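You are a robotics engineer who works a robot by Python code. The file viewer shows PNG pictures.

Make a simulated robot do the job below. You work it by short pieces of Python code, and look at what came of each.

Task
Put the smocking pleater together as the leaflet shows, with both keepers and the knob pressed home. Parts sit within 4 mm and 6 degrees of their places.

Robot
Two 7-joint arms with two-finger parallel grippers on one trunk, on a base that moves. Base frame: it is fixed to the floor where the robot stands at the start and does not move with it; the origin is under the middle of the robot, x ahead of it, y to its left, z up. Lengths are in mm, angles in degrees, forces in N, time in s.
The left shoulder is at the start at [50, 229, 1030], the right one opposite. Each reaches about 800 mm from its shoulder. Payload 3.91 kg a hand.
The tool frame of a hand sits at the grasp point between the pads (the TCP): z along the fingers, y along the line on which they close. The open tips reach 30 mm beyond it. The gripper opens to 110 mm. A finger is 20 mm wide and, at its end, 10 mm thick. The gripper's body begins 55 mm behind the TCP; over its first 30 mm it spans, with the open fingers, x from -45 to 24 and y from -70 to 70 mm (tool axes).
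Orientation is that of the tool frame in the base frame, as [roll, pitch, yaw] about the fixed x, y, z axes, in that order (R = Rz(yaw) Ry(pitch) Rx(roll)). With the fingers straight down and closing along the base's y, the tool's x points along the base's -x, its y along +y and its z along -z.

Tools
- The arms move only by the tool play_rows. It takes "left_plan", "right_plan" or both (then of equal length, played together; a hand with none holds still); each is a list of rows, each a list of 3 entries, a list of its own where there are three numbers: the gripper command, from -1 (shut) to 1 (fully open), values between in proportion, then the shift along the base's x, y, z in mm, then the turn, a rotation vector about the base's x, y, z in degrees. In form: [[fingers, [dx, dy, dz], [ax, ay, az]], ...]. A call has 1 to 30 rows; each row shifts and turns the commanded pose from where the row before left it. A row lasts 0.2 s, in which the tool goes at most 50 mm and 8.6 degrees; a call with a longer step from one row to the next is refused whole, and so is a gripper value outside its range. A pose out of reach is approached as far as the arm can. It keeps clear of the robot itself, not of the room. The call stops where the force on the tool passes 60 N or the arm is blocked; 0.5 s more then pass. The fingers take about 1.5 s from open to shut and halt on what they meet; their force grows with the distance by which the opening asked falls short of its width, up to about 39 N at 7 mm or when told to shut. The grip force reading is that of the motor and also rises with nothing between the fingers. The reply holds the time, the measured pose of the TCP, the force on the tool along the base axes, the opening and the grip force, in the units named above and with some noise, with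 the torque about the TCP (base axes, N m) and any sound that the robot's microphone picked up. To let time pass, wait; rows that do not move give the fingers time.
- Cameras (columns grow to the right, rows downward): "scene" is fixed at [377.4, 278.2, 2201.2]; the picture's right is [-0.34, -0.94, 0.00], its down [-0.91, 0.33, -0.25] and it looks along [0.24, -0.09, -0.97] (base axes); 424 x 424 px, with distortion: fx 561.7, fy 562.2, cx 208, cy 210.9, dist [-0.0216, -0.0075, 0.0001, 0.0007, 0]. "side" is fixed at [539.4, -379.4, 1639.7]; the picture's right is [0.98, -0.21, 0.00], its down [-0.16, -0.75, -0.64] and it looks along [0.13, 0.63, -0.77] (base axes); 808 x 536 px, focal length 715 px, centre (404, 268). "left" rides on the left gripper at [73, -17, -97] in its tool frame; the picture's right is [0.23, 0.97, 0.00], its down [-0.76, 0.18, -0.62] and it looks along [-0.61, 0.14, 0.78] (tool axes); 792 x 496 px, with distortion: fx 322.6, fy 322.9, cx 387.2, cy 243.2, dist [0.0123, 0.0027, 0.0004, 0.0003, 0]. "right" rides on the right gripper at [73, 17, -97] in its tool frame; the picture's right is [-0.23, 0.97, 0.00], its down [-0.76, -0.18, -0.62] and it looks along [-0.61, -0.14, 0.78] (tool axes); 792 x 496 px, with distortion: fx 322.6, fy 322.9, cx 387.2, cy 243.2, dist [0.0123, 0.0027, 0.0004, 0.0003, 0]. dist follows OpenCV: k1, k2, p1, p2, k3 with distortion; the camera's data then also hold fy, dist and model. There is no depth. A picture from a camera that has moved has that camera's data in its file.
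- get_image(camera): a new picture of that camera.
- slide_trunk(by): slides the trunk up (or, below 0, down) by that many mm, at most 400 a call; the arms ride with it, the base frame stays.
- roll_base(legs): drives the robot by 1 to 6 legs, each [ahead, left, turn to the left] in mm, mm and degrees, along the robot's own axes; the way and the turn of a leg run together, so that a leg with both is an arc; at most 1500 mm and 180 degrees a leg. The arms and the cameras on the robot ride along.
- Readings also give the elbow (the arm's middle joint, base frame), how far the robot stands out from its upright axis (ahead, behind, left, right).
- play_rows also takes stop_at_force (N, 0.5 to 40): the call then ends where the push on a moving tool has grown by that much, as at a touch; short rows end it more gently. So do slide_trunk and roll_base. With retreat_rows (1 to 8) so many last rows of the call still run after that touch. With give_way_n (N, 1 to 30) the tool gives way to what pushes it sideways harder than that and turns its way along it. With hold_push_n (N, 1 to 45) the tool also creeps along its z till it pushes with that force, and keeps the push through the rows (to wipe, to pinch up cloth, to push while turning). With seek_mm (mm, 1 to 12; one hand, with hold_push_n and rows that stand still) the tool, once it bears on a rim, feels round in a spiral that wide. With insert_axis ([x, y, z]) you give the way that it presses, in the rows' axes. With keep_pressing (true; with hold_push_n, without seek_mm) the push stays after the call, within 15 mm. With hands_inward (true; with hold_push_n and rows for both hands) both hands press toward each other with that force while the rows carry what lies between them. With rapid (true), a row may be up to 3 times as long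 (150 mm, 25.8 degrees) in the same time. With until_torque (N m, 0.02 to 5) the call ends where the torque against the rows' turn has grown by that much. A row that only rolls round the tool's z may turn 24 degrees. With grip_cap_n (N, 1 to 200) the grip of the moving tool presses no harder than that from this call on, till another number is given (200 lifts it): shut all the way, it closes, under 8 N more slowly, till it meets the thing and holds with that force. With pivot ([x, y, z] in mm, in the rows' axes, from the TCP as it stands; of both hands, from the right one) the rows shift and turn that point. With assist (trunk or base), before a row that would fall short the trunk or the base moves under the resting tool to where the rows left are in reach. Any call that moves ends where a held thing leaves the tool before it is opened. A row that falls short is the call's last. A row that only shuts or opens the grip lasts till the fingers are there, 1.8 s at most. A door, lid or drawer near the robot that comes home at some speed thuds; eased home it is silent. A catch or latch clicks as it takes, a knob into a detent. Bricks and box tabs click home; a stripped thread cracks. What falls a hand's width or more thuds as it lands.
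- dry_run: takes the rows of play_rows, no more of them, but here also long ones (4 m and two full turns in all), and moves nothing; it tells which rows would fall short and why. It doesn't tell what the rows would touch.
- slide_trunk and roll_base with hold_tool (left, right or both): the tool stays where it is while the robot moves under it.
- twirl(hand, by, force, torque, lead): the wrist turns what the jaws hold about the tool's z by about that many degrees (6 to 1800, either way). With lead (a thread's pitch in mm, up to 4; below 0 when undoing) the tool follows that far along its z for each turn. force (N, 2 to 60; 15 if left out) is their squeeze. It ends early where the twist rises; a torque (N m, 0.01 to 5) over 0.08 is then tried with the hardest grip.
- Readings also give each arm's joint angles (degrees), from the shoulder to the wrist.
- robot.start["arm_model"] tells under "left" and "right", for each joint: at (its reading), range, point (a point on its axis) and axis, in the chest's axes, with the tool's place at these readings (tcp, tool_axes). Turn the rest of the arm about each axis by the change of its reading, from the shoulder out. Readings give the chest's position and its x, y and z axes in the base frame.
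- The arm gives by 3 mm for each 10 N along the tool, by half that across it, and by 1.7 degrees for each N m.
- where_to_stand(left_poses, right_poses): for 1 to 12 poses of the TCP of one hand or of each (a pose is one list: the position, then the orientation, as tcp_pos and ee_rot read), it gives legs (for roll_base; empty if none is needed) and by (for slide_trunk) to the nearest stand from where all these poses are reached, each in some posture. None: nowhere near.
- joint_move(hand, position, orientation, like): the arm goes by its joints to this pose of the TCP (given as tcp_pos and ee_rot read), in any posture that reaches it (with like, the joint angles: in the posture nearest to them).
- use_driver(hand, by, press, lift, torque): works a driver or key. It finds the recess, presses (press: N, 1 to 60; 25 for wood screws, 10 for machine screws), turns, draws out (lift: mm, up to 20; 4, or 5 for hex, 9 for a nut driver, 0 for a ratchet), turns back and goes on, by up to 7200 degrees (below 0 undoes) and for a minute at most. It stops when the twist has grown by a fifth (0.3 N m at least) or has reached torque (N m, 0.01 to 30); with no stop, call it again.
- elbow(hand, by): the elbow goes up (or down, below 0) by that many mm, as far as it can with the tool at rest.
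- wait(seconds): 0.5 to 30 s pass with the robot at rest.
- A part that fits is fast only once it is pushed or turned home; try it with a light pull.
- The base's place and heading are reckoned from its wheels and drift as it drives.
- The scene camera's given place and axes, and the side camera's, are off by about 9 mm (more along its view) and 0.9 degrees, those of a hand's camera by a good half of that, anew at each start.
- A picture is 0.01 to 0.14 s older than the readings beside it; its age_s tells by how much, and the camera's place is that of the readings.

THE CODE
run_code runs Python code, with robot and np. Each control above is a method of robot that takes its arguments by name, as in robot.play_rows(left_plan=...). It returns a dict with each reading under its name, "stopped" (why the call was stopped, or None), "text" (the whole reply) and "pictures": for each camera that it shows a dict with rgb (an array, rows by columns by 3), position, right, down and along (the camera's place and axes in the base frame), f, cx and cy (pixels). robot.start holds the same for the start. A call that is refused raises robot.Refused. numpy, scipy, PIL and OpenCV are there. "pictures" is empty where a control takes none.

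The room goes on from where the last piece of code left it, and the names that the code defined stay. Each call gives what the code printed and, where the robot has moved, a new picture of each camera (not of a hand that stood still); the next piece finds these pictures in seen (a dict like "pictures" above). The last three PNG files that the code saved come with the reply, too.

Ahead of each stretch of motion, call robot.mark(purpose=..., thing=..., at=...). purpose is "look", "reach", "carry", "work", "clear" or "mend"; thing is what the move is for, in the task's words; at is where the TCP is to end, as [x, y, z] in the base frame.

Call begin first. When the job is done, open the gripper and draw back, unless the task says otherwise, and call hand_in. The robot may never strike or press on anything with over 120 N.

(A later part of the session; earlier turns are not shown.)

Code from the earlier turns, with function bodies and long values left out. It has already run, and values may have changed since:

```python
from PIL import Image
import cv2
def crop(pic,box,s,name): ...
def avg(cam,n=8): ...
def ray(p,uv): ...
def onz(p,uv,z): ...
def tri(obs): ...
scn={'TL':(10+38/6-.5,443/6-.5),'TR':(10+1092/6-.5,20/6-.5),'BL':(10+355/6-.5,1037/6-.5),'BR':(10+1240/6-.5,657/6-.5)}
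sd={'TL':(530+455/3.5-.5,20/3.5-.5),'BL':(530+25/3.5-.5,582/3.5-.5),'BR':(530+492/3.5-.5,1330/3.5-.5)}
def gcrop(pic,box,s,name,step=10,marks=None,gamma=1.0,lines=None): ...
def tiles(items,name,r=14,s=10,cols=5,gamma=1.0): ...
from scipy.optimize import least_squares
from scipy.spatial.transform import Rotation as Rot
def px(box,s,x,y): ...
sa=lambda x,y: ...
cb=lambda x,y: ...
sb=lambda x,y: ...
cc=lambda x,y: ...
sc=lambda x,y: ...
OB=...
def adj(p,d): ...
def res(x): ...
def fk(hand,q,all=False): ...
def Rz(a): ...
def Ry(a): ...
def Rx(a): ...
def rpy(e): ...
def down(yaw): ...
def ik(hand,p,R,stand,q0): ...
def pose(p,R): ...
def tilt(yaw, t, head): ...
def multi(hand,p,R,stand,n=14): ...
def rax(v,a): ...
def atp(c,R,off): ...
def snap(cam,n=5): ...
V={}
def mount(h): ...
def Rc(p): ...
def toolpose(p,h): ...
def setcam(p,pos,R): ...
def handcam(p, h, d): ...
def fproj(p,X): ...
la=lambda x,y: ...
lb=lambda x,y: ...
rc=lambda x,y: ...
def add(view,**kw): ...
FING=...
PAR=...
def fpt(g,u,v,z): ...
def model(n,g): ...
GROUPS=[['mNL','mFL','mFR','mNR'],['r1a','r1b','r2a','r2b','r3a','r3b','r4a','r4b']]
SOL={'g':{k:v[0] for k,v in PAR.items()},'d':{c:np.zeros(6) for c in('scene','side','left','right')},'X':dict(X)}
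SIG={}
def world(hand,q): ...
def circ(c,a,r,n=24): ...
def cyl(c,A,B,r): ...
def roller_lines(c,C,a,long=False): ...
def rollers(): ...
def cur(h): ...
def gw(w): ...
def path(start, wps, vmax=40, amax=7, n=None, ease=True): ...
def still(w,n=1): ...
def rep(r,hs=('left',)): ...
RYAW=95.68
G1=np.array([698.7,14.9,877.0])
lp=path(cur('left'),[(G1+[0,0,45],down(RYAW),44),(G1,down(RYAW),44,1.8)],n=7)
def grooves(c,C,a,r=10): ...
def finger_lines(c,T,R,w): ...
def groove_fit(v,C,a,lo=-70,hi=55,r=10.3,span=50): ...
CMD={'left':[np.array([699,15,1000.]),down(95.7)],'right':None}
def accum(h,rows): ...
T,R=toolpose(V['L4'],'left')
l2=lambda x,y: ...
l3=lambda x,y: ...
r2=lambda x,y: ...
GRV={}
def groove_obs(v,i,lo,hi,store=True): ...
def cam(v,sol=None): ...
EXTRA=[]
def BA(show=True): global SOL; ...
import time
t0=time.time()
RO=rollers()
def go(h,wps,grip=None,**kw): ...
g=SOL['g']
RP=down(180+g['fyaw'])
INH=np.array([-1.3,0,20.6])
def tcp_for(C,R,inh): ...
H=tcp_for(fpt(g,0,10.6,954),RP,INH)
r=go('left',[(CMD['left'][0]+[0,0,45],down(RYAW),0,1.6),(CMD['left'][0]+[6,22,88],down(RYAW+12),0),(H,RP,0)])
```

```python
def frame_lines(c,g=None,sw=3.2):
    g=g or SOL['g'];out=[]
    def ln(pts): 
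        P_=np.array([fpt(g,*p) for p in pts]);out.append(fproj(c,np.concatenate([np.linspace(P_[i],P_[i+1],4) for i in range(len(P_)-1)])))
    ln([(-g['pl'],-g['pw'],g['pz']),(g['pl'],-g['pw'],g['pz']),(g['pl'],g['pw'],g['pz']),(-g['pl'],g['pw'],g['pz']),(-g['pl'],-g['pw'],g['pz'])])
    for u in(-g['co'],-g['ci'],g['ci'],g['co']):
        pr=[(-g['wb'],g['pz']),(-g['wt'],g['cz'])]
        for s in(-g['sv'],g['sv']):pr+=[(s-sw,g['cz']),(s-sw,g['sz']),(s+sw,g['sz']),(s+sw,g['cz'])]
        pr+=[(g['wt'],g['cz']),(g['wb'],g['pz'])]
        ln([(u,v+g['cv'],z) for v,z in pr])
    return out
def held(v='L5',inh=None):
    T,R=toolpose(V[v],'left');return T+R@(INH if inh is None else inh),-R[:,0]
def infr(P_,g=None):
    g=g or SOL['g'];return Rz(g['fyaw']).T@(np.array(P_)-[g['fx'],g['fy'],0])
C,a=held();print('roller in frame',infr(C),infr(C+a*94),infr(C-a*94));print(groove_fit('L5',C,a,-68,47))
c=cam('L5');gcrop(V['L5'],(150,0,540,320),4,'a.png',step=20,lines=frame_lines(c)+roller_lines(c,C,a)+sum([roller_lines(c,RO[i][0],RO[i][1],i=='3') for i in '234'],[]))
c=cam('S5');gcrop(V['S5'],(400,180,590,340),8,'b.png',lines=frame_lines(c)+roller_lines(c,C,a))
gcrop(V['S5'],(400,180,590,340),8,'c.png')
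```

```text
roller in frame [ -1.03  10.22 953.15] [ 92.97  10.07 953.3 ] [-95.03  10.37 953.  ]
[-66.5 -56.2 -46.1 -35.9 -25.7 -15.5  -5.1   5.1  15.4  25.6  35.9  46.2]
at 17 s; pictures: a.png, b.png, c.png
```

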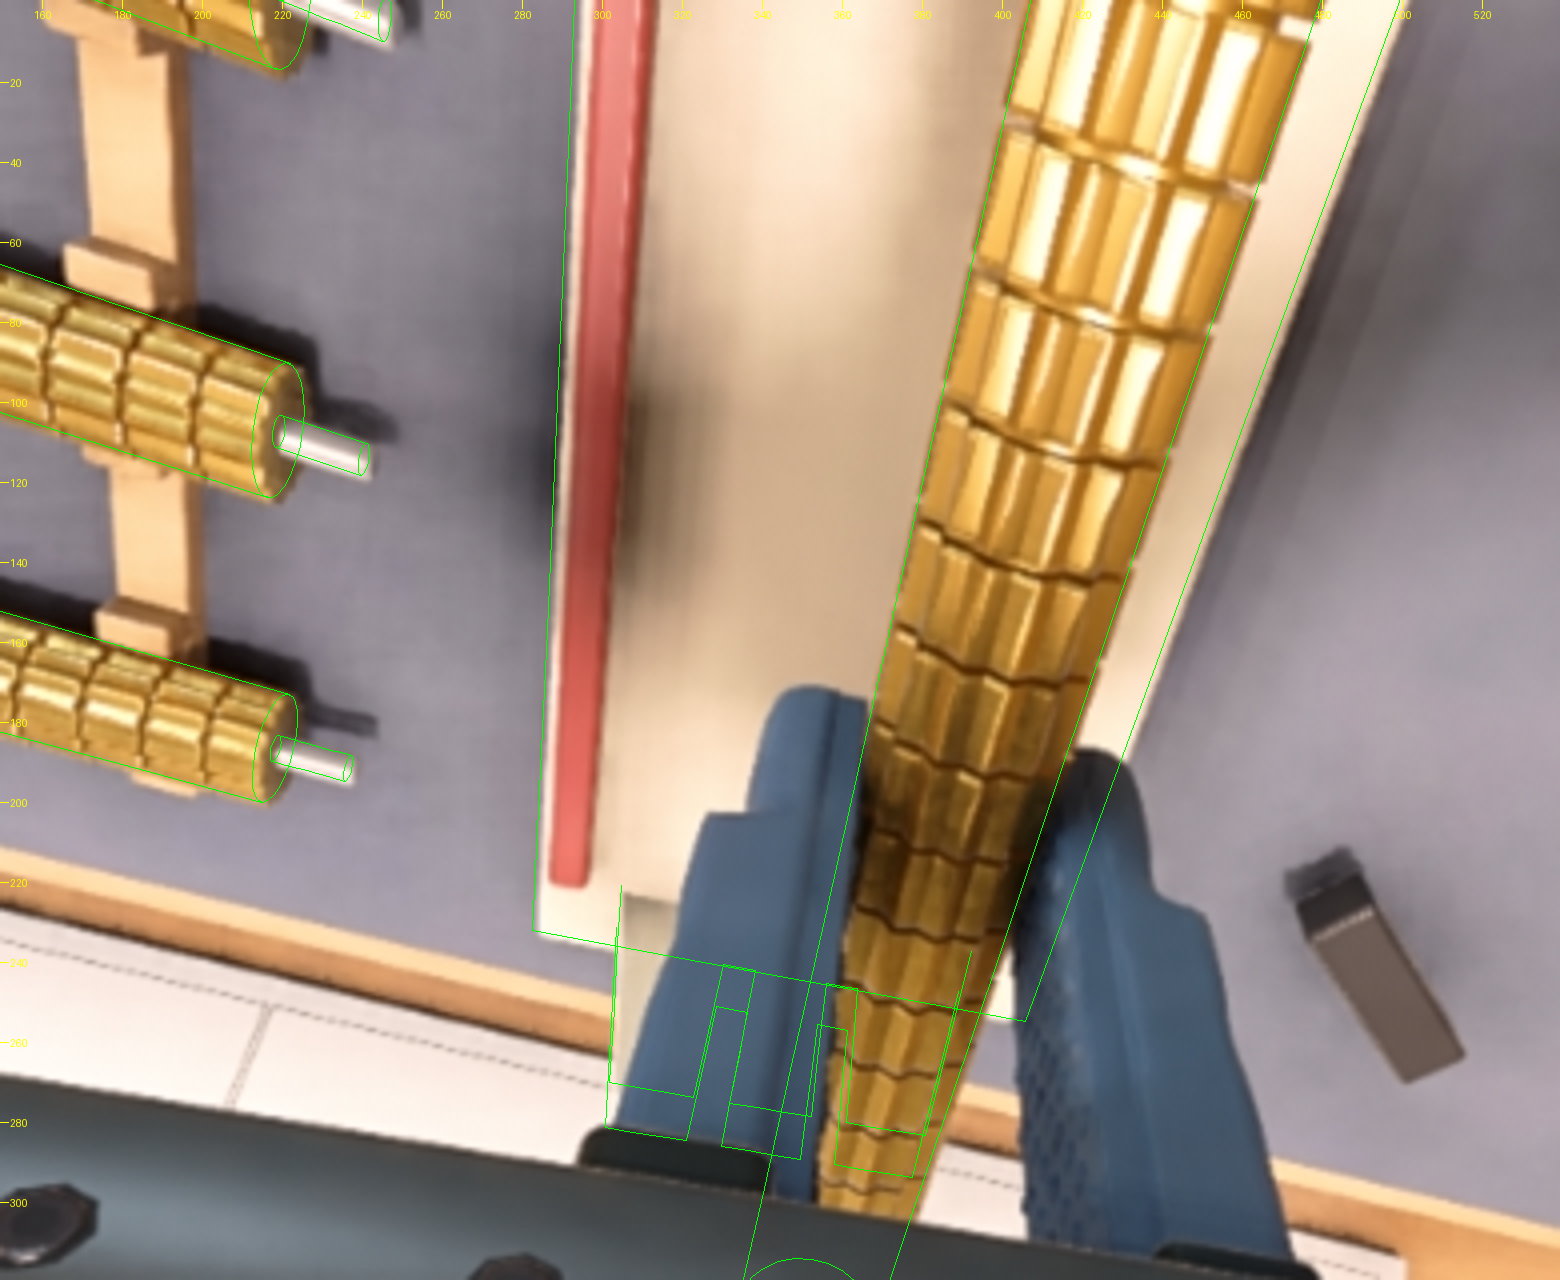

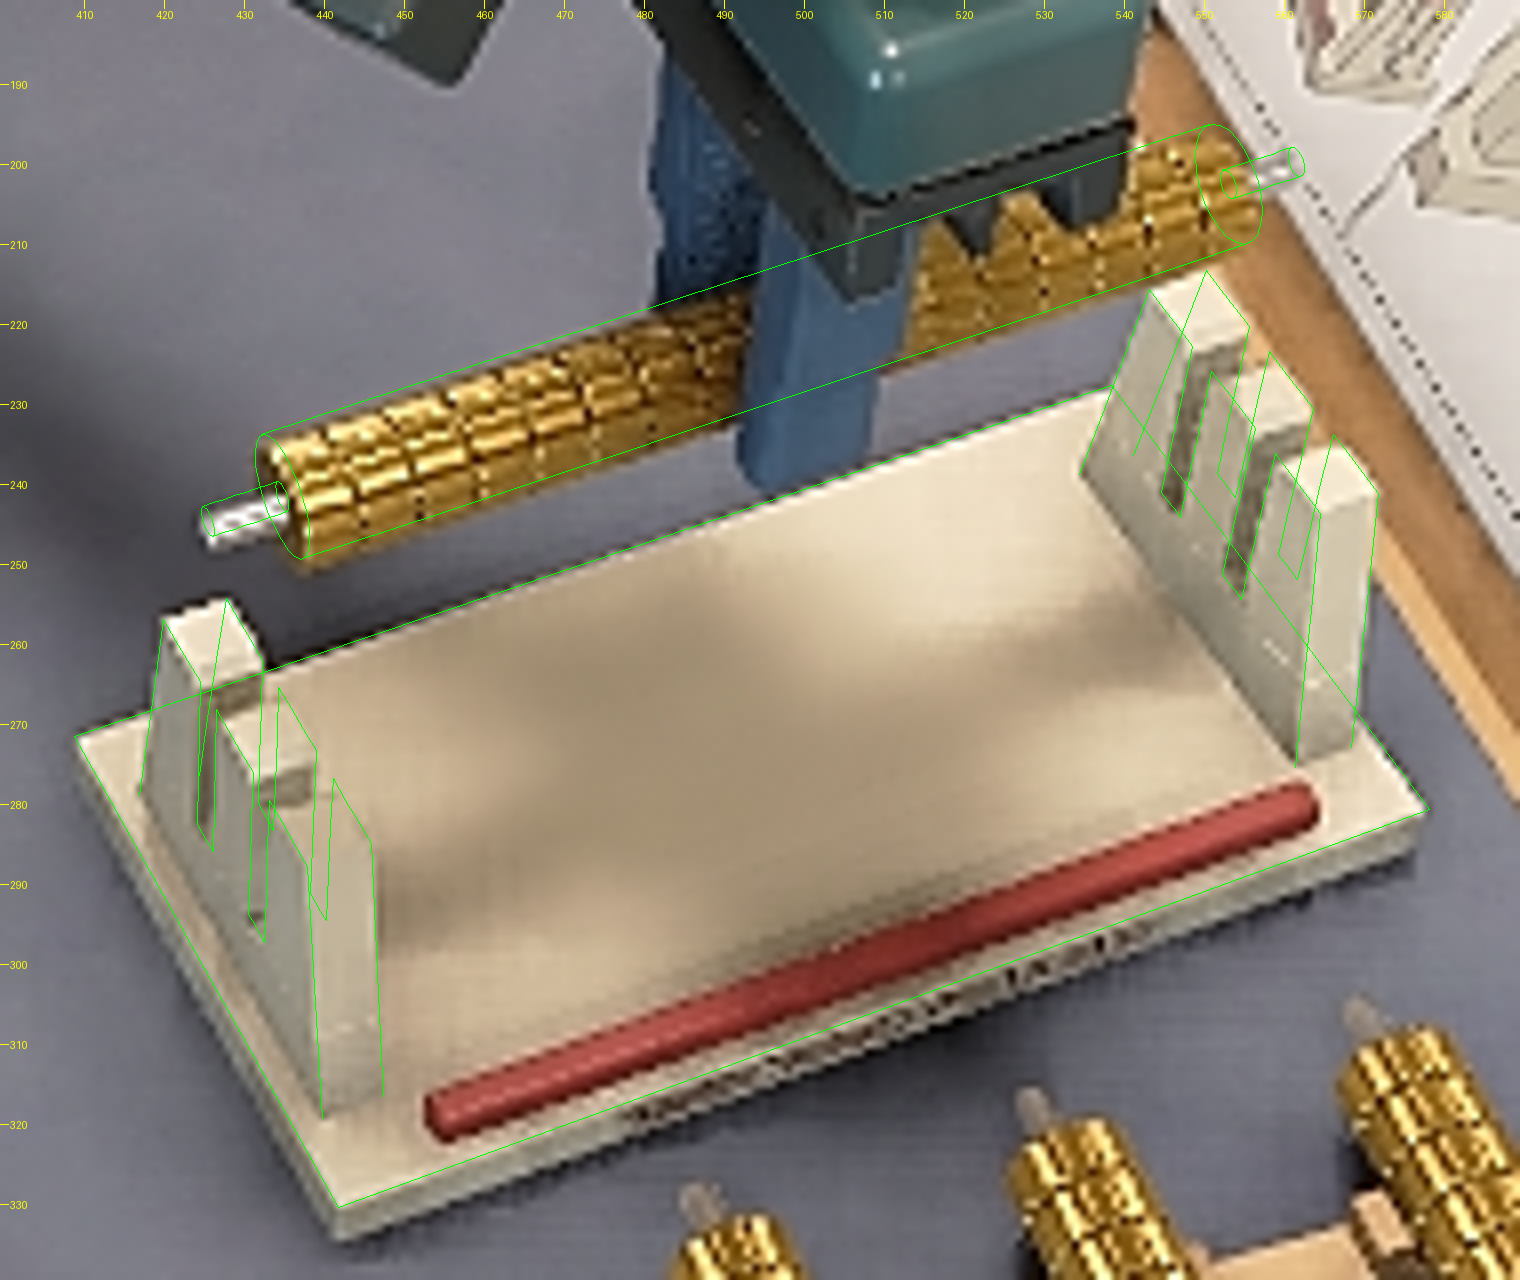

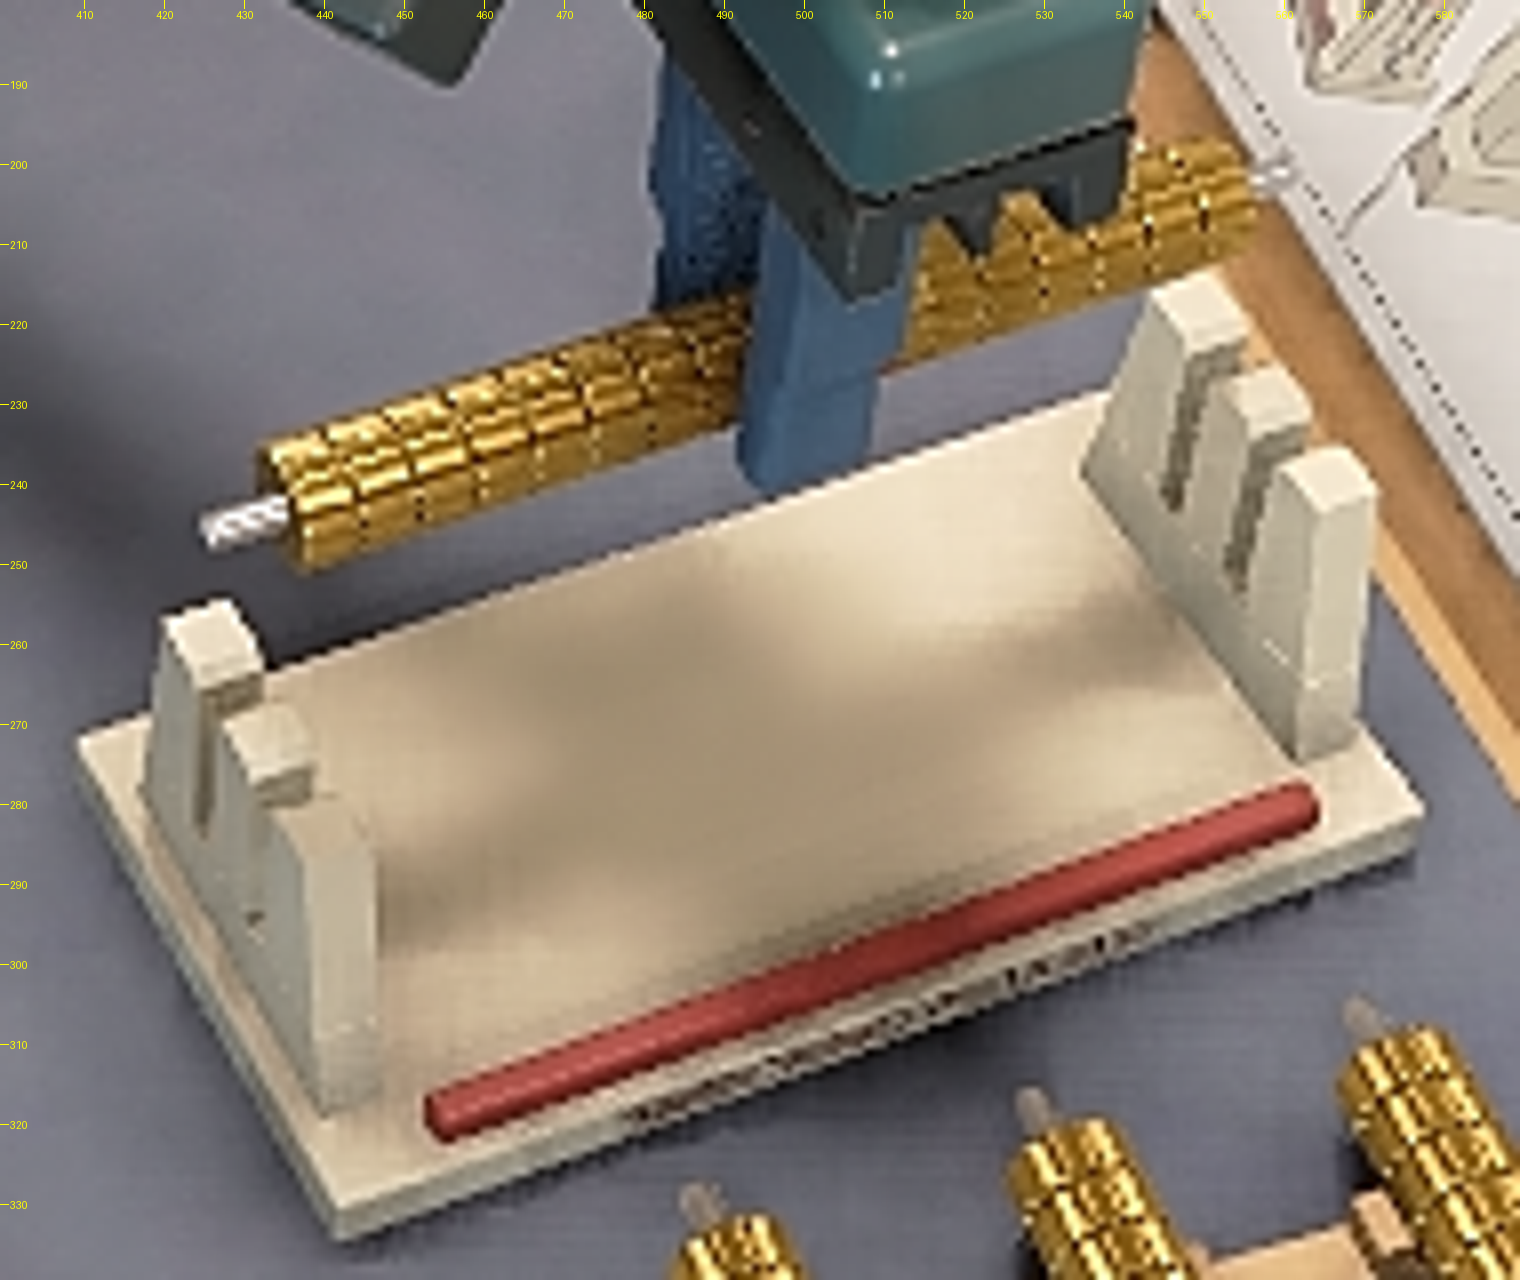

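```python
l5=lambda x,y:px((150,0),4,x,y)
add('L5',fFF=l5(539,938),cFibF=l5(621,894),r3a=l5(367,461),r4a=l5(349,769),k1=l5(1386,996))
SIG['L5']=.5
def edge_pts(v,A,B,n=12,w=4,sign=0,ch=None):
    c=cam(v);img=c['rgb'].astype(np.float32);img=img.mean(2) if ch is None else img@np.array(ch,np.float32)
    P_=fproj(c,np.linspace(A,B,n));t=P_[-1]-P_[0];t/=np.linalg.norm(t);nn=np.array([-t[1],t[0]]);ss=np.arange(-w,w+.01,.05);out=[]
    for p in P_:
        pr=np.mean([cv2.remap(img,(p[0]+k*t[0]+ss*nn[0]).astype(np.float32)[None],(p[1]+k*t[1]+ss*nn[1]).astype(np.float32)[None],cv2.INTER_CUBIC)[0] for k in(-2,-1,0,1,2)],0)
        from scipy.ndimage import gaussian_filter1d as gf
        d=gf(pr,10,order=1,mode='nearest');d=np.abs(d) if sign==0 else d*sign
        out.append((p+ss[np.argmax(d)]*nn,ss[np.argmax(d)]))
    return np.array([o[0] for o in out]),np.array([o[1] for o in out])
def nrays(c,uv):
    K=np.array([[c['f'],0,c['cx']],[0,c.get('fy',c['f']),c['cy']],[0,0,1]],float)
    n=cv2.undistortPoints(np.array(uv,float)[:,None],K,np.array(c.get('dist',np.zeros(5)),float))[:,0];return np.c_[n,np.ones(len(n))]
def add_line(v,n1,n2,uv,sig):
    rr=nrays(V[v],uv)
    def fn(s,cs):
        c=cs[v];A=(model(n1,s['g'])-c['position'])@Rc(c);B=(model(n2,s['g'])-c['position'])@Rc(c);n=np.cross(A,B)
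        return rr@n/np.linalg.norm(n[:2])*c['f']/sig
    EXTRA.append(fn)
g=SOL['g']
uv,d=edge_pts('L5',fpt(g,-60,55,g['pz']),fpt(g,25,55,g['pz']),8);print(d);add_line('L5','fNB','fFB',uv,1.)
uv,d=edge_pts('L5',fpt(g,-55,-55,g['pz']),fpt(g,100,-55,g['pz']),8,w=2.5);print(d);add_line('L5','fNF','fFF',uv,1.)
HELD={}
def fnh(s,cs):
    r=[]
    for (v,lv),(inh,pts) in HELD.items():
        T,R=toolpose(V[lv],'left');c=cam(v,s)
        for x,uv in pts:r+=list((fproj(c,T+R@(inh+[x,0,0]))[0]-uv)/.5)
    return np.array(r)
EXTRA.append(fnh)
s5=lambda x,y:px((400,180),8,x,y)
HELD[('S5','L5')]=(INH.copy(),[(99.5,s5(207,530)),(86.5,s5(284,507)),(-99.5,s5(1294,169))])
BA();g=SOL['g'];RO=rollers()
C,a=held();print('roller in frame',infr(C),infr(C+a*94),infr(C-a*94));print(groove_fit('L5',C,a,-68,47))
```

```text
[-1.85 -1.85 -1.9  -1.6  -1.6  -1.55 -1.45 -1.5 ]
[-1.75 -1.55 -1.55 -1.45 -1.55 -1.45 -1.25 -1.4 ]
cost 77.0 467
{'fx': (782.67, 0.35), 'fy': (207.79, 0.35), 'fyaw': (11.2, 0.09), 'pl': (104.86, 0.18), 'pw': (54.89, 0.14), 'pz': (852.7, 0.69), 'ci': (88.47, 0.24), 'co': (99.76, 0.22), 'cz': (910.17, 0.66), 'cv': (-0.0, 0.22), 'wt': (28.39, 0.18), 'wb': (37.78, 0.21), 'hw': (9.65, 0.13), 'zt': (29.35, 0.59), 'dx': (0.18, 0.84), 'dy': (0.11, 1.37), 'dyaw': (0.13, 0.1), 'sv': (10.5, 0.31), 'sz': (871.97, 1.01), 'gp': (10.15, 0.03)}
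scene [ 2.97 -3.03 -6.73 -0.9   0.35 -0.38] +- [4.73 4.68 2.59 0.19 0.2  0.1 ]
side [-2.67 -5.34 -4.73 -0.24  0.62  0.02] +- [1.82 1.24 1.69 0.1  0.11 0.09]
left [ 2.32  0.43 -3.99  0.27 -0.05 -0.58] +- [0.29 0.29 0.6  0.07 0.08 0.08]
right [-3.58 -6.24  2.9  -0.07  0.36 -0.05] +- [0.36 0.34 0.71 0.1  0.12 0.09]
{'L': [0.04, -0.07, -0.04, -0.01, -0.0, -0.0], 'L1': [0.06, -0.04, 0.3, -0.01, -0.03, 0.03], 'L2': [0.14, 0.48, -0.12, 0.03, -0.01, -0.01], 'L3': [0.12, 0.15, 0.17, -0.0, -0.01, -0.0], 'L5': [-0.03, -0.24, -0.17, -0.02, 0.01, -0.0], 'R': [-0.16, 0.29, 0.09, 0.05, 0.0, 0.04], 'R1': [-0.21, -0.1, 0.44, -0.01, -0.03, -0.04], 'R2': [-0.67, -0.52, -0.37, -0.07, 0.09, -0.01]}
mNL [492.97 559.45 839.54]; mFL [873.86 599.79 839.54]; mFR [ 952.19 -140.39  839.51]; mNR [ 571.28 -180.49  839.57]; r1a [688.86 114.6  858.83]; r1b [708.39 -83.34 858.8 ]; r2a [747.84 121.01 858.86]; r2b [767.85 -77.08 858.81]; r3a [807.3  127.19 858.91]; r3b [829.34 -90.41 858.82]; r4a [866.89 133.41 858.88]; r4b [886.91 -64.34 858.89]; knob [626.21  88.35 863.03]; k1 [828.15 342.93 862.75]; k2 [526.28 495.32 863.42]; kA [666.5   78.52 845.83]; kB [667.31  66.13 845.69]; kC [678.88 -41.14 845.76]; kD [680.22 -53.02 845.72]; 
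worst [('R1', 'kB', [1.8, 0.1]), ('L5', 'cFibF', [0.6, -0.9]), ('R1', '(-1, -1)', [1.0, 0.2]), ('L1', 'sFiB', [-1.0, -0.2]), ('L3', 'kA', [0.7, -0.6]), ('R1', 'kA', [-0.8, -0.4]), ('R1', 'kD', [0.8, -0.2]), ('S', 'kC', [0.0, -0.8]), ('L5', 'fFF', [-0.6, -0.5]), ('S', 'cFitF', [0.8, 0.0])]
roller in frame [ -1.25   9.53 953.15] [ 92.75   9.32 953.3 ] [-95.25   9.74 953.  ]
[-66.7 -56.4 -46.2 -36.  -25.7 -15.4  -5.    5.2  15.6  25.8  36.2  46.6]
at 17 s; pictures: none, as the robot has not moved
```

```python
def corr(h,T,R,k=1.):
    # commanded pose that should put the measured pose at (T,R)
    Tm,Rm=cur(h);dR=Rot.from_matrix(CMD[h][1]@Rm.T).as_rotvec()*k
    return np.array(T)+k*(CMD[h][0]-Tm),Rot.from_rotvec(dR).as_matrix()@R
def where(inh):
    T,R=cur('left');C=T+R@inh;a=-R[:,0];print('  roller mid',infr(C),'far',infr(C+a*94),'near',infr(C-a*94))
RP=down(180+g['fyaw']);INH=np.array([-1.3,0,20.3])
Tt,Rt=corr('left',tcp_for(fpt(g,0,10.5,925),RP,INH),RP)
r=go('left',[(Tt,Rt,0)],n=4);where(INH)
Tt,Rt=corr('left',tcp_for(fpt(g,0,10.5,925),RP,INH),RP)
print('next correction',Tt-CMD['left'][0])
```

```text
t 18.4 stopped=None
 left [779.04 218.89 946.  ] rpy [-179.69    0.07 -168.4 ] (read [779.2, 218.5, 945.9]) F [-0.8, -1.2, -4.8] M [-0.01, 0.02, -0.01] w 19.8 g 39.0 q [120.7, 55.9, -124.4, 92.8, 106.5, -81.0, 61.9] | chest z 1090.5 
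 ["left joints allow a turn about the tool's z of: [230.0, -110.0]"]
 cmd [780.29 218.57 946.16] [-179.57   -0.09 -168.7 ] 4 rows
  roller mid [ -0.08  11.49 925.7 ] far [ 93.92  12.14 925.81] near [-94.08  10.85 925.59]
next correction [ 0.31 -1.05 -0.7 ]
at 18 s; pictures: scene, left, side
```

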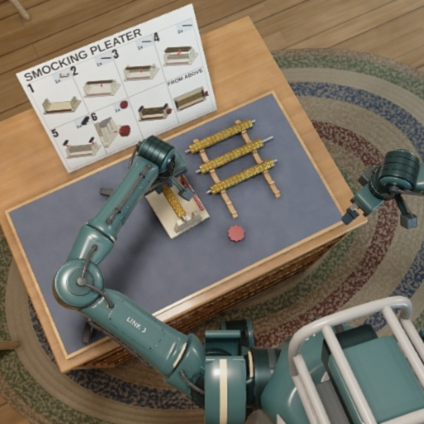

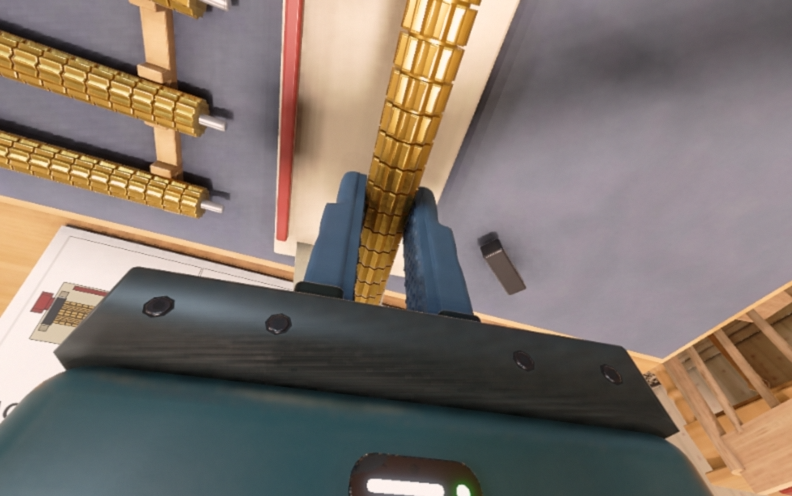

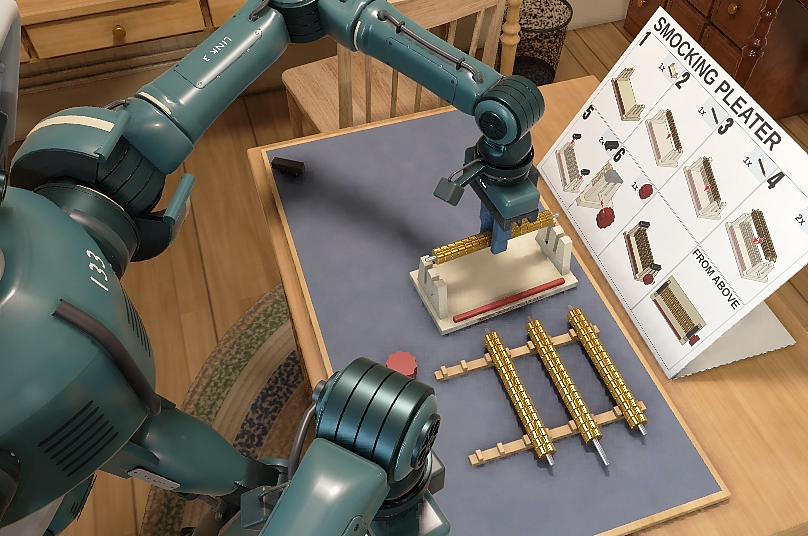

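```python
def nudge(h,T,R,k=.7):
    # move the commanded pose by a share of the measured error
    Tm,Rm=cur(h);e=Rot.from_matrix(R@Rm.T).as_rotvec()*k
    return CMD[h][0]+k*(np.array(T)-Tm),Rot.from_rotvec(e).as_matrix()@CMD[h][1]
def rows_to(h,wps,w):
    out=[];T,R=CMD[h]
    for T2,R2,n in wps:
        dr=np.degrees(Rot.from_matrix(R2@R.T).as_rotvec())/n;dp=(np.array(T2)-T)/n
        out+=[[gw(w),dp.tolist(),dr.tolist()] for _ in range(n)];T,R=np.array(T2),R2
    return out
def play(h,rows,**kw):
    r=robot.play_rows(**{h+'_plan':rows},**kw)
    if r['stopped'] or 'hold_push_n' in kw or 'give_way_n' in kw: CMD[h]=list(cur(h))
    else: accum(h,rows)
    rep(r,(h,));return r
Z=np.array([0,0,1.])
Tt,Rt=nudge('left',tcp_for(fpt(g,0,10.5,925.7),RP,INH),RP,.75)
r=play('left',rows_to('left',[(Tt-5*Z,Rt,1),(Tt-55*Z,Rt,12)],0),stop_at_force=6);where(INH)
```

```text
t 21.7 stopped=stopped in row 13 (left hand): the force on the tool changed by as much as was asked; the commanded pose now lies on the row's line, as far along as the tool got
 left [779.25 216.81 895.64] rpy [-179.64    0.11 -168.82] (read [780.3, 218.4, 895.3]) F [-0.4, 0.1, -2.3] M [0.04, -0.12, 0.02] w 19.8 g 38.8 q [112.2, 56.7, -121.9, 93.2, 101.6, -76.2, 62.6] | chest z 1091.2 
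 ["left joints allow a turn about the tool's z of: [230.0, -110.0]", "stopped in row 13 (left hand): the force on the tool changed by as much as was asked; the commanded pose now lies on the row's line, as far along as the tool got"]
  roller mid [ -0.26   9.38 875.34] far [ 93.74   9.34 875.52] near [-94.26   9.42 875.16]
at 22 s; pictures: scene, left, side
```

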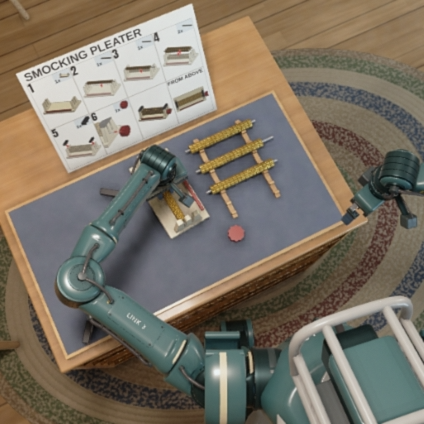

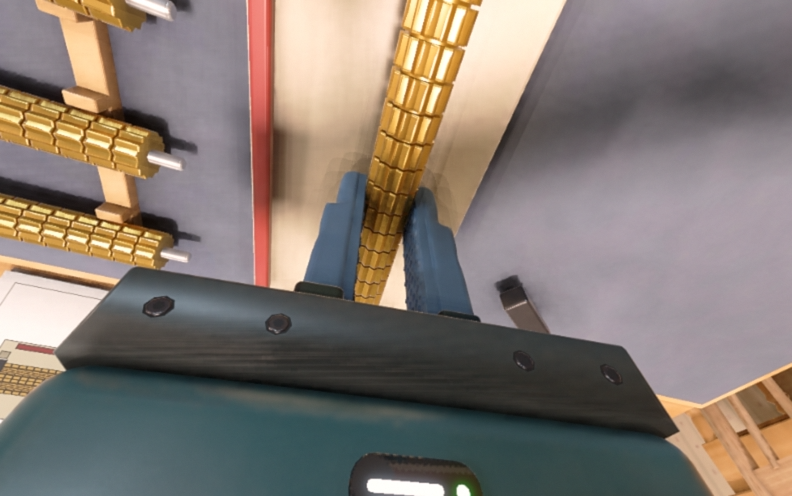

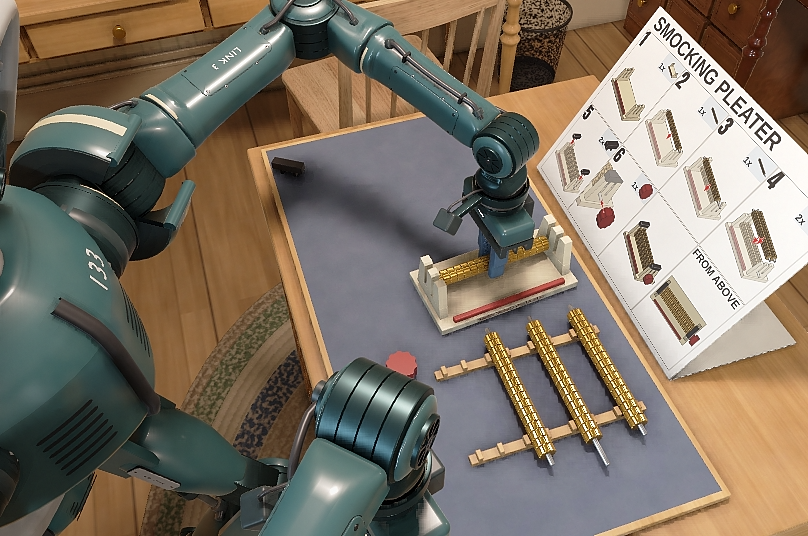

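```python
V['L6']=snap('left');V['S6']=snap('side')
robot.mark(purpose='clear',thing='first roller',at=(CMD['left'][0]+40*Z).tolist())
r=play('left',still(40))
G3=RO['3'][0].copy();G3[2]=858.5+24.5;print(G3)
robot.mark(purpose='reach',thing='long-shaft roller',at=G3.tolist())
r=go('left',[(CMD['left'][0]+[0,0,38],RP,42,1.4),(CMD['left'][0]+[8,-40,62],down(170),42),(G3+[0,8,55],down(RYAW+3),42),(G3+25*Z,down(RYAW),42,1.5)],amax=7.5)
V['L7']=snap('left')
```

```text
t 22.8 stopped=None
 left [779.17 216.6  895.55] rpy [-179.64    0.12 -168.83] (read [780.3, 218.2, 895.3]) F [-0.3, 0.4, 0.1] M [0.0, -0.01, -0.01] w 39.7 g 0.0 q [112.1, 56.7, -121.8, 93.2, 101.6, -76.2, 62.6] | chest z 1091.2 
 ['left_mean force: [0.13, 0.11, -0.58]', 'right_mean force: [0.11, -0.24, -0.55]', "left joints allow a turn about the tool's z of: [230.0, -110.0]"]
[817.32  28.2  883.  ]
t 26.6 stopped=None
 left [818.97  27.65 906.93] rpy [-179.96   -0.12   95.72] (read [819.8, 27.9, 907.6]) F [-0.3, -0.6, 0.2] M [0.01, 0.05, 0.01] w 41.5 g 0.1 q [99.3, 24.4, -107.5, 63.8, 103.7, -81.9, -27.4] | chest z 1094.8 
 ["left joints allow a turn about the tool's z of: [140.0, -210.0]"]
 cmd [817.32  28.2  908.  ] [180.     0.    95.68] 17 rows
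at 27 s; pictures: scene, left, side
```

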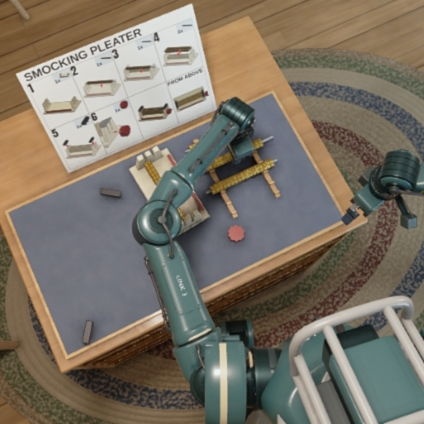

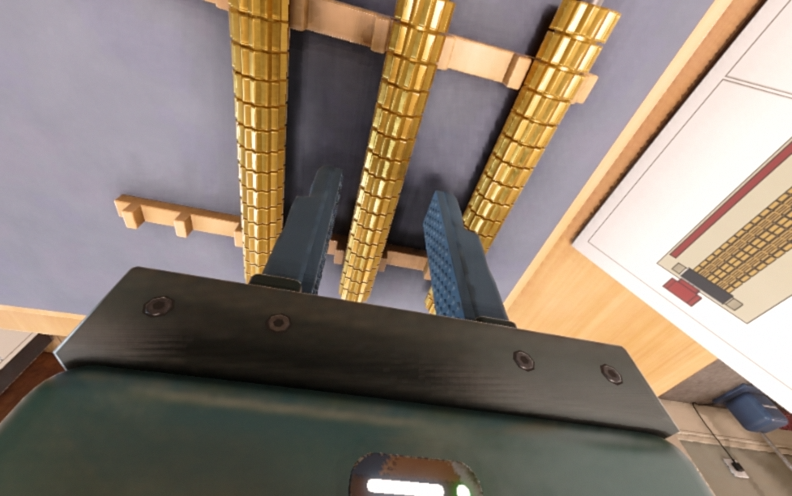

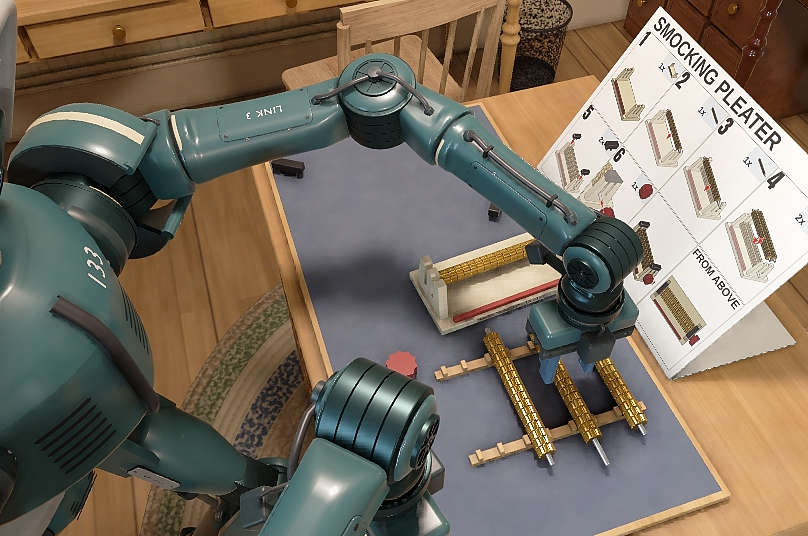

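```python
c=cam('L7');T,R=toolpose(V['L7'],'left')
gcrop(V['L7'],(100,0,640,320),3,'a.png',step=20,lines=sum([roller_lines(c,RO[i][0],RO[i][1],i=='3') for i in '234'],[])+finger_lines(c,T,R,41.5),marks=fproj(c,np.array([SOL['X']['kC'],SOL['X']['kD']])))
for i in '234':print(i,groove_fit('L7',RO[i][0],RO[i][1],-70,30))
for v in('L6',):
    uv,d=edge_pts(v,fpt(g,-60,55,g['pz']),fpt(g,10,55,g['pz']),8);print(d)
    uv2,d=edge_pts(v,fpt(g,-55,-55,g['pz']),fpt(g,65,-55,g['pz']),8,w=3);print(d)
# leaflet plane from its corner and the table
BRp,e=tri([(cam('L2'),(644.5,205.3)),(cam('L7'),(571.5,243.5)),(cam('S'),sd['BR'])]);print(BRp,e)
BLp=onz(cam('S'),sd['BL'],BRp[2]);TLp,e=tri([(cam('C'),scn['TL']),(cam('S'),sd['TL'])]);print(BLp,TLp,e)
ex=(BRp-BLp)/np.linalg.norm(BRp-BLp);ey=TLp-BLp;ey-=ex*(ex@ey);ey/=np.linalg.norm(ey);print(ex,ey)
def leaf(v,x0,x1,y0,y1,s,name):
    xs=np.arange(x0,x1,1/s);ys=np.arange(y1,y0,-1/s);Xg,Yg=np.meshgrid(xs,ys)
    P_=BRp+Xg[...,None]*ex+Yg[...,None]*ey;uv=fproj(cam(v),P_.reshape(-1,3)).reshape(*Xg.shape,2).astype(np.float32)
    Image.fromarray(cv2.remap(V[v]['rgb'],uv[...,0],uv[...,1],cv2.INTER_CUBIC)).save(name)
leaf('L7',-115,5,20,110,12,'b.png')
```

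```text
2 [-61.9 -54.8 -44.6 -34.5 -24.3 -14.2  -4.1   6.   16.1  26.3]
3 [-65.1 -54.8 -44.7 -34.6 -24.5 -14.4  -4.3   5.8  16.   26.1]
4 [-65.1 -54.9 -44.8 -34.7 -24.5 -14.4  -4.3   5.9  16. ]
[1.3  1.1  0.85 0.95 0.8  0.9  0.7  0.6 ]
[ 2.3   0.3   1.85 -0.05 -0.25 -0.4  -0.3  -0.75]
[962.82  10.95 829.91] [array([-0.1,  0.9]), array([ 0.9, -0.9]), array([-0.4,  0.2])]
[926.92 434.02 829.91] [1073.33  441.72 1094.87] [array([0. , 0.4]), array([ 0.6, -0.3])]
[ 0.08 -1.   -0.  ] [0.48 0.04 0.88]
at 27 s; pictures: a.png, b.png
```

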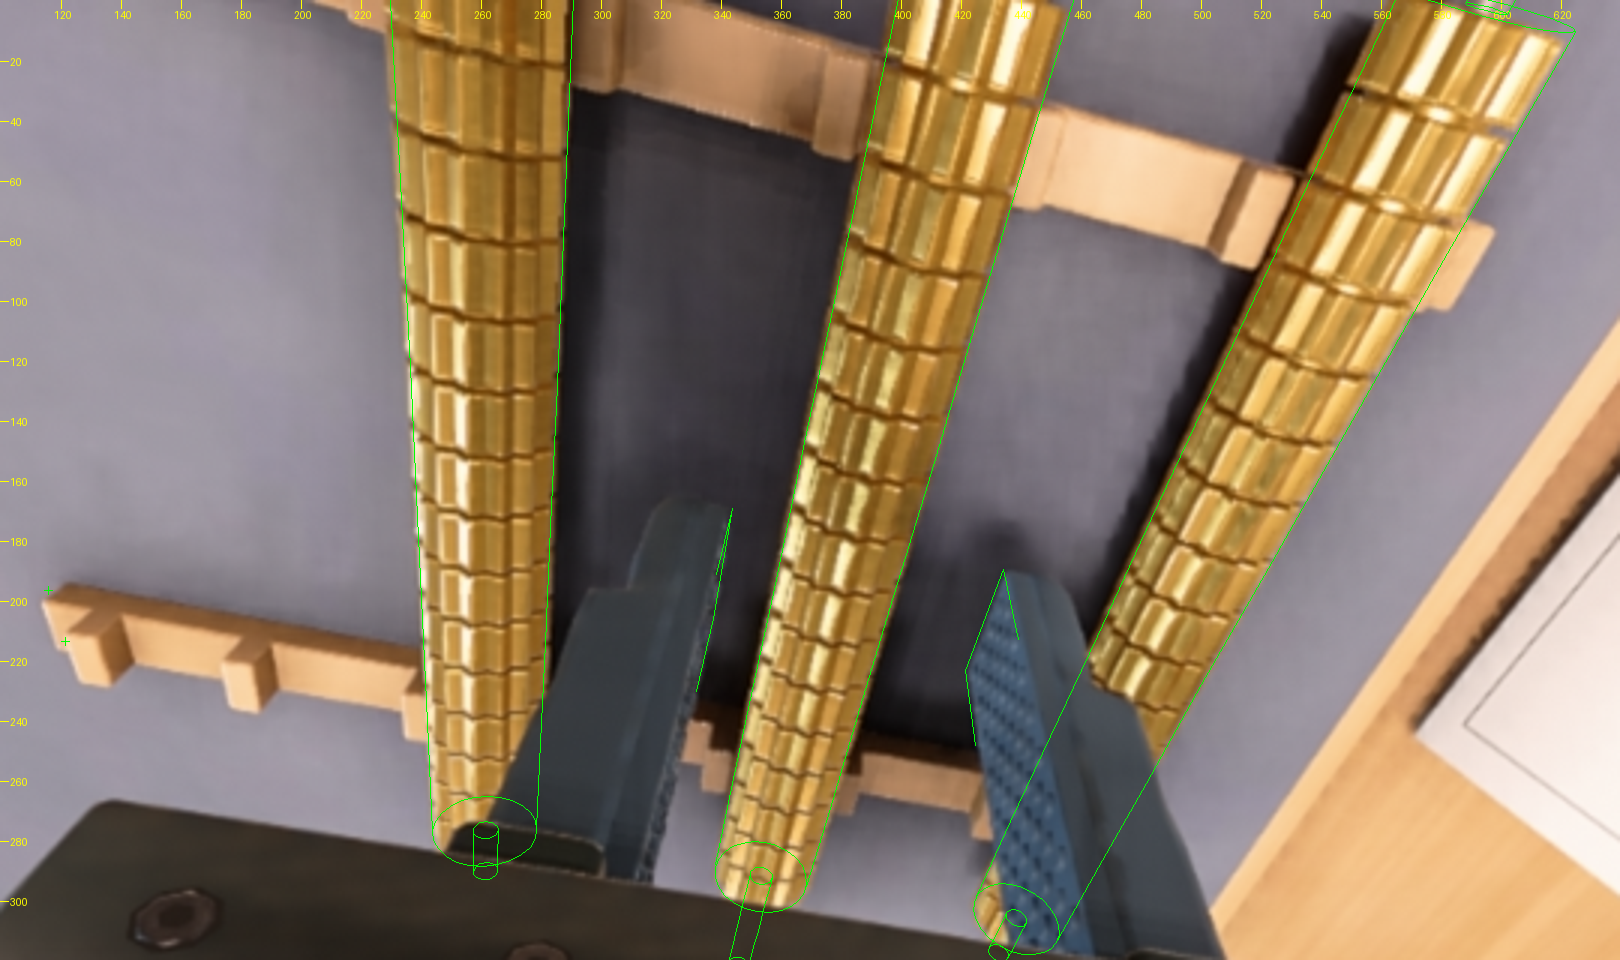

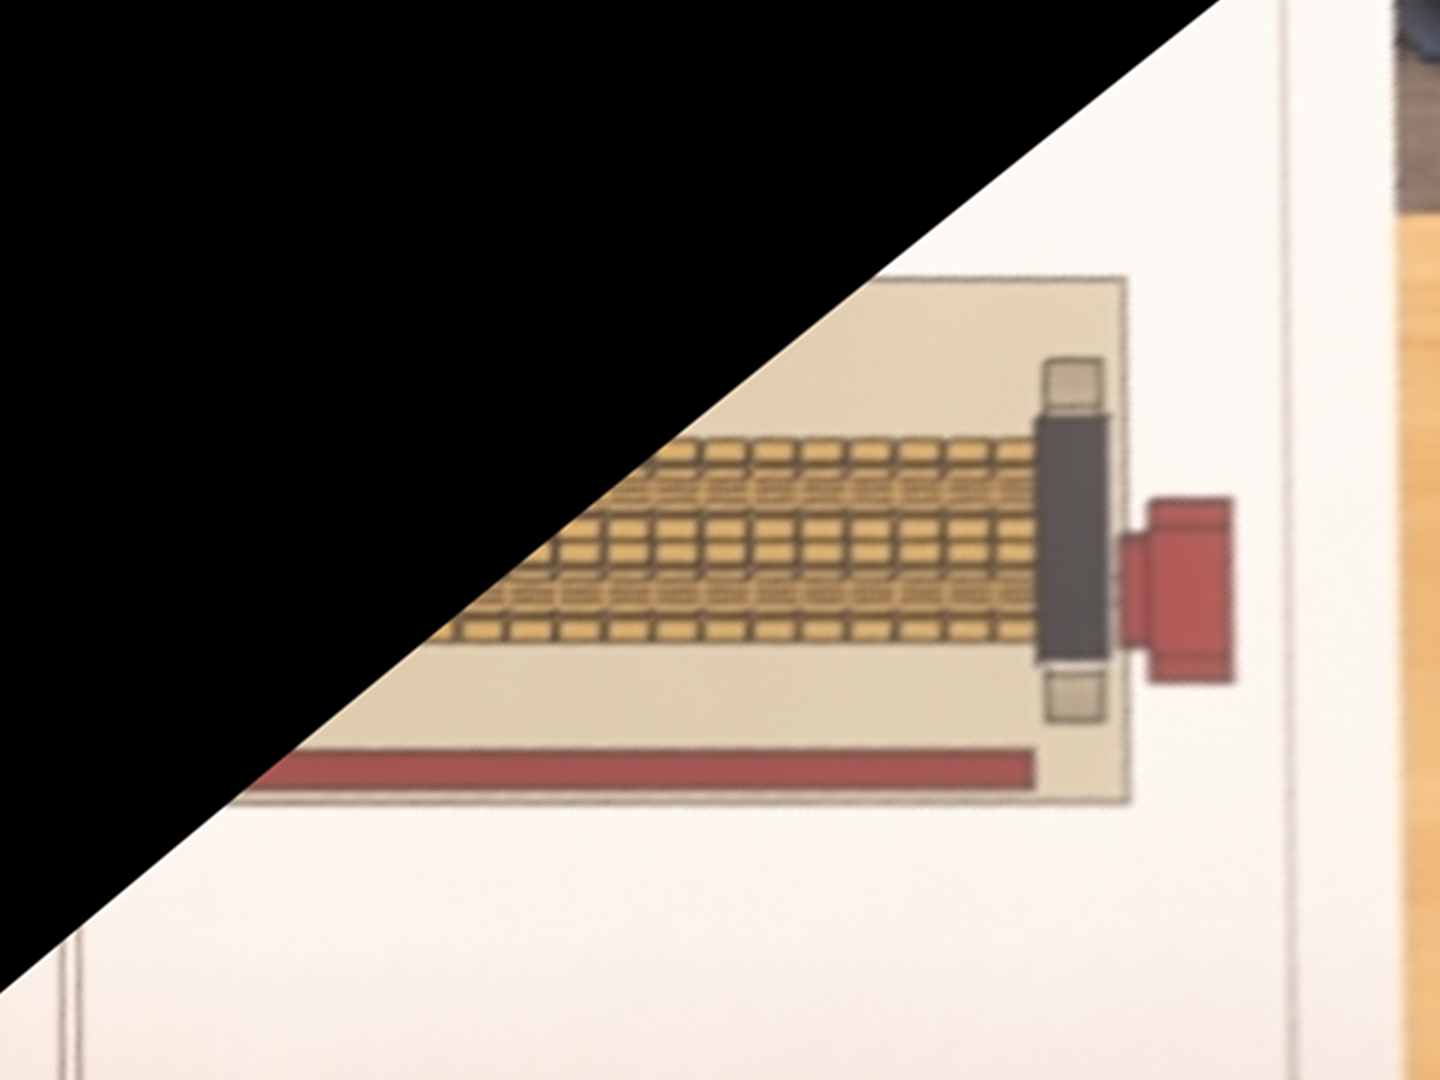

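```python
G3=np.array([816.9,27.5,883.0])
Tm,Rm=cur('left');Tt,Rt=nudge('left',[G3[0],G3[1],Tm[2]],down(RYAW),.7);Tt[2]=G3[2]+.5
r=play('left',rows_to('left',[(Tt+10*Z,Rt,1),(Tt+3*Z,Rt,1),(Tt,Rt,1)],42))
r=play('left',still(0))
V['L8']=snap('left');T,R=toolpose(V['L8'],'left')
def inhand(v,z):
    T,R=toolpose(V[v],'left');C=T+R@np.array([0,0,z]);s=groove_fit(v,C,-R[:,0],-60,42);k=np.round((s-5.09)/10.18);p=np.polyfit((k+.5)*10.18,s,1);print('  grooves',s,'scale %.4f shift %.2f'%tuple(p));return p
print('depth by pose',T[2]-858.5);inhand('L8',T[2]-858.5);inhand('L6',20.3);inhand('L5',20.3)
```

```text
t 27.4 stopped=None
 left [819.51  28.59 882.66] rpy [179.96  -0.12  95.8 ] (read [819.3, 29.4, 883.2]) F [-0.3, 1.6, -0.5] M [-0.01, 0.01, 0.0] w 41.5 g 0.1 q [98.7, 24.0, -110.3, 64.1, 104.6, -78.9, -27.2] | chest z 1089.5 
 ["left joints allow a turn about the tool's z of: [140.0, -210.0]"]
t 28.6 stopped=None
 left [817.44  28.59 883.67] rpy [-179.91   -0.08   95.76] (read [817.4, 28.8, 882.5]) F [-2.3, -0.1, 0.1] M [0.03, 0.06, 0.03] w 19.5 g 39.3 q [98.7, 24.0, -110.3, 64.2, 104.6, -78.9, -27.2] | chest z 1089.5 
 ['left_mean force: [-0.66, 0.01, 0.12]', 'right_mean force: [0.01, 0.2, -0.13]', "left joints allow a turn about the tool's z of: [140.0, -210.0]"]
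depth by pose 25.168648198398614
  grooves [-55.1 -44.9 -34.7 -24.5 -14.2  -4.    6.3  16.6  26.7  37.1] scale 1.0062 shift 1.17
  grooves [-55.  -44.8 -34.6 -24.4 -14.1  -3.7   6.6  16.9  27.1  37.5] scale 1.0101 shift 1.43
  grooves [-55.2 -45.  -34.8 -24.6 -14.3  -3.9   6.3  16.6  26.8  37.2] scale 1.0087 shift 1.18
at 29 s; pictures: scene, left, side
```

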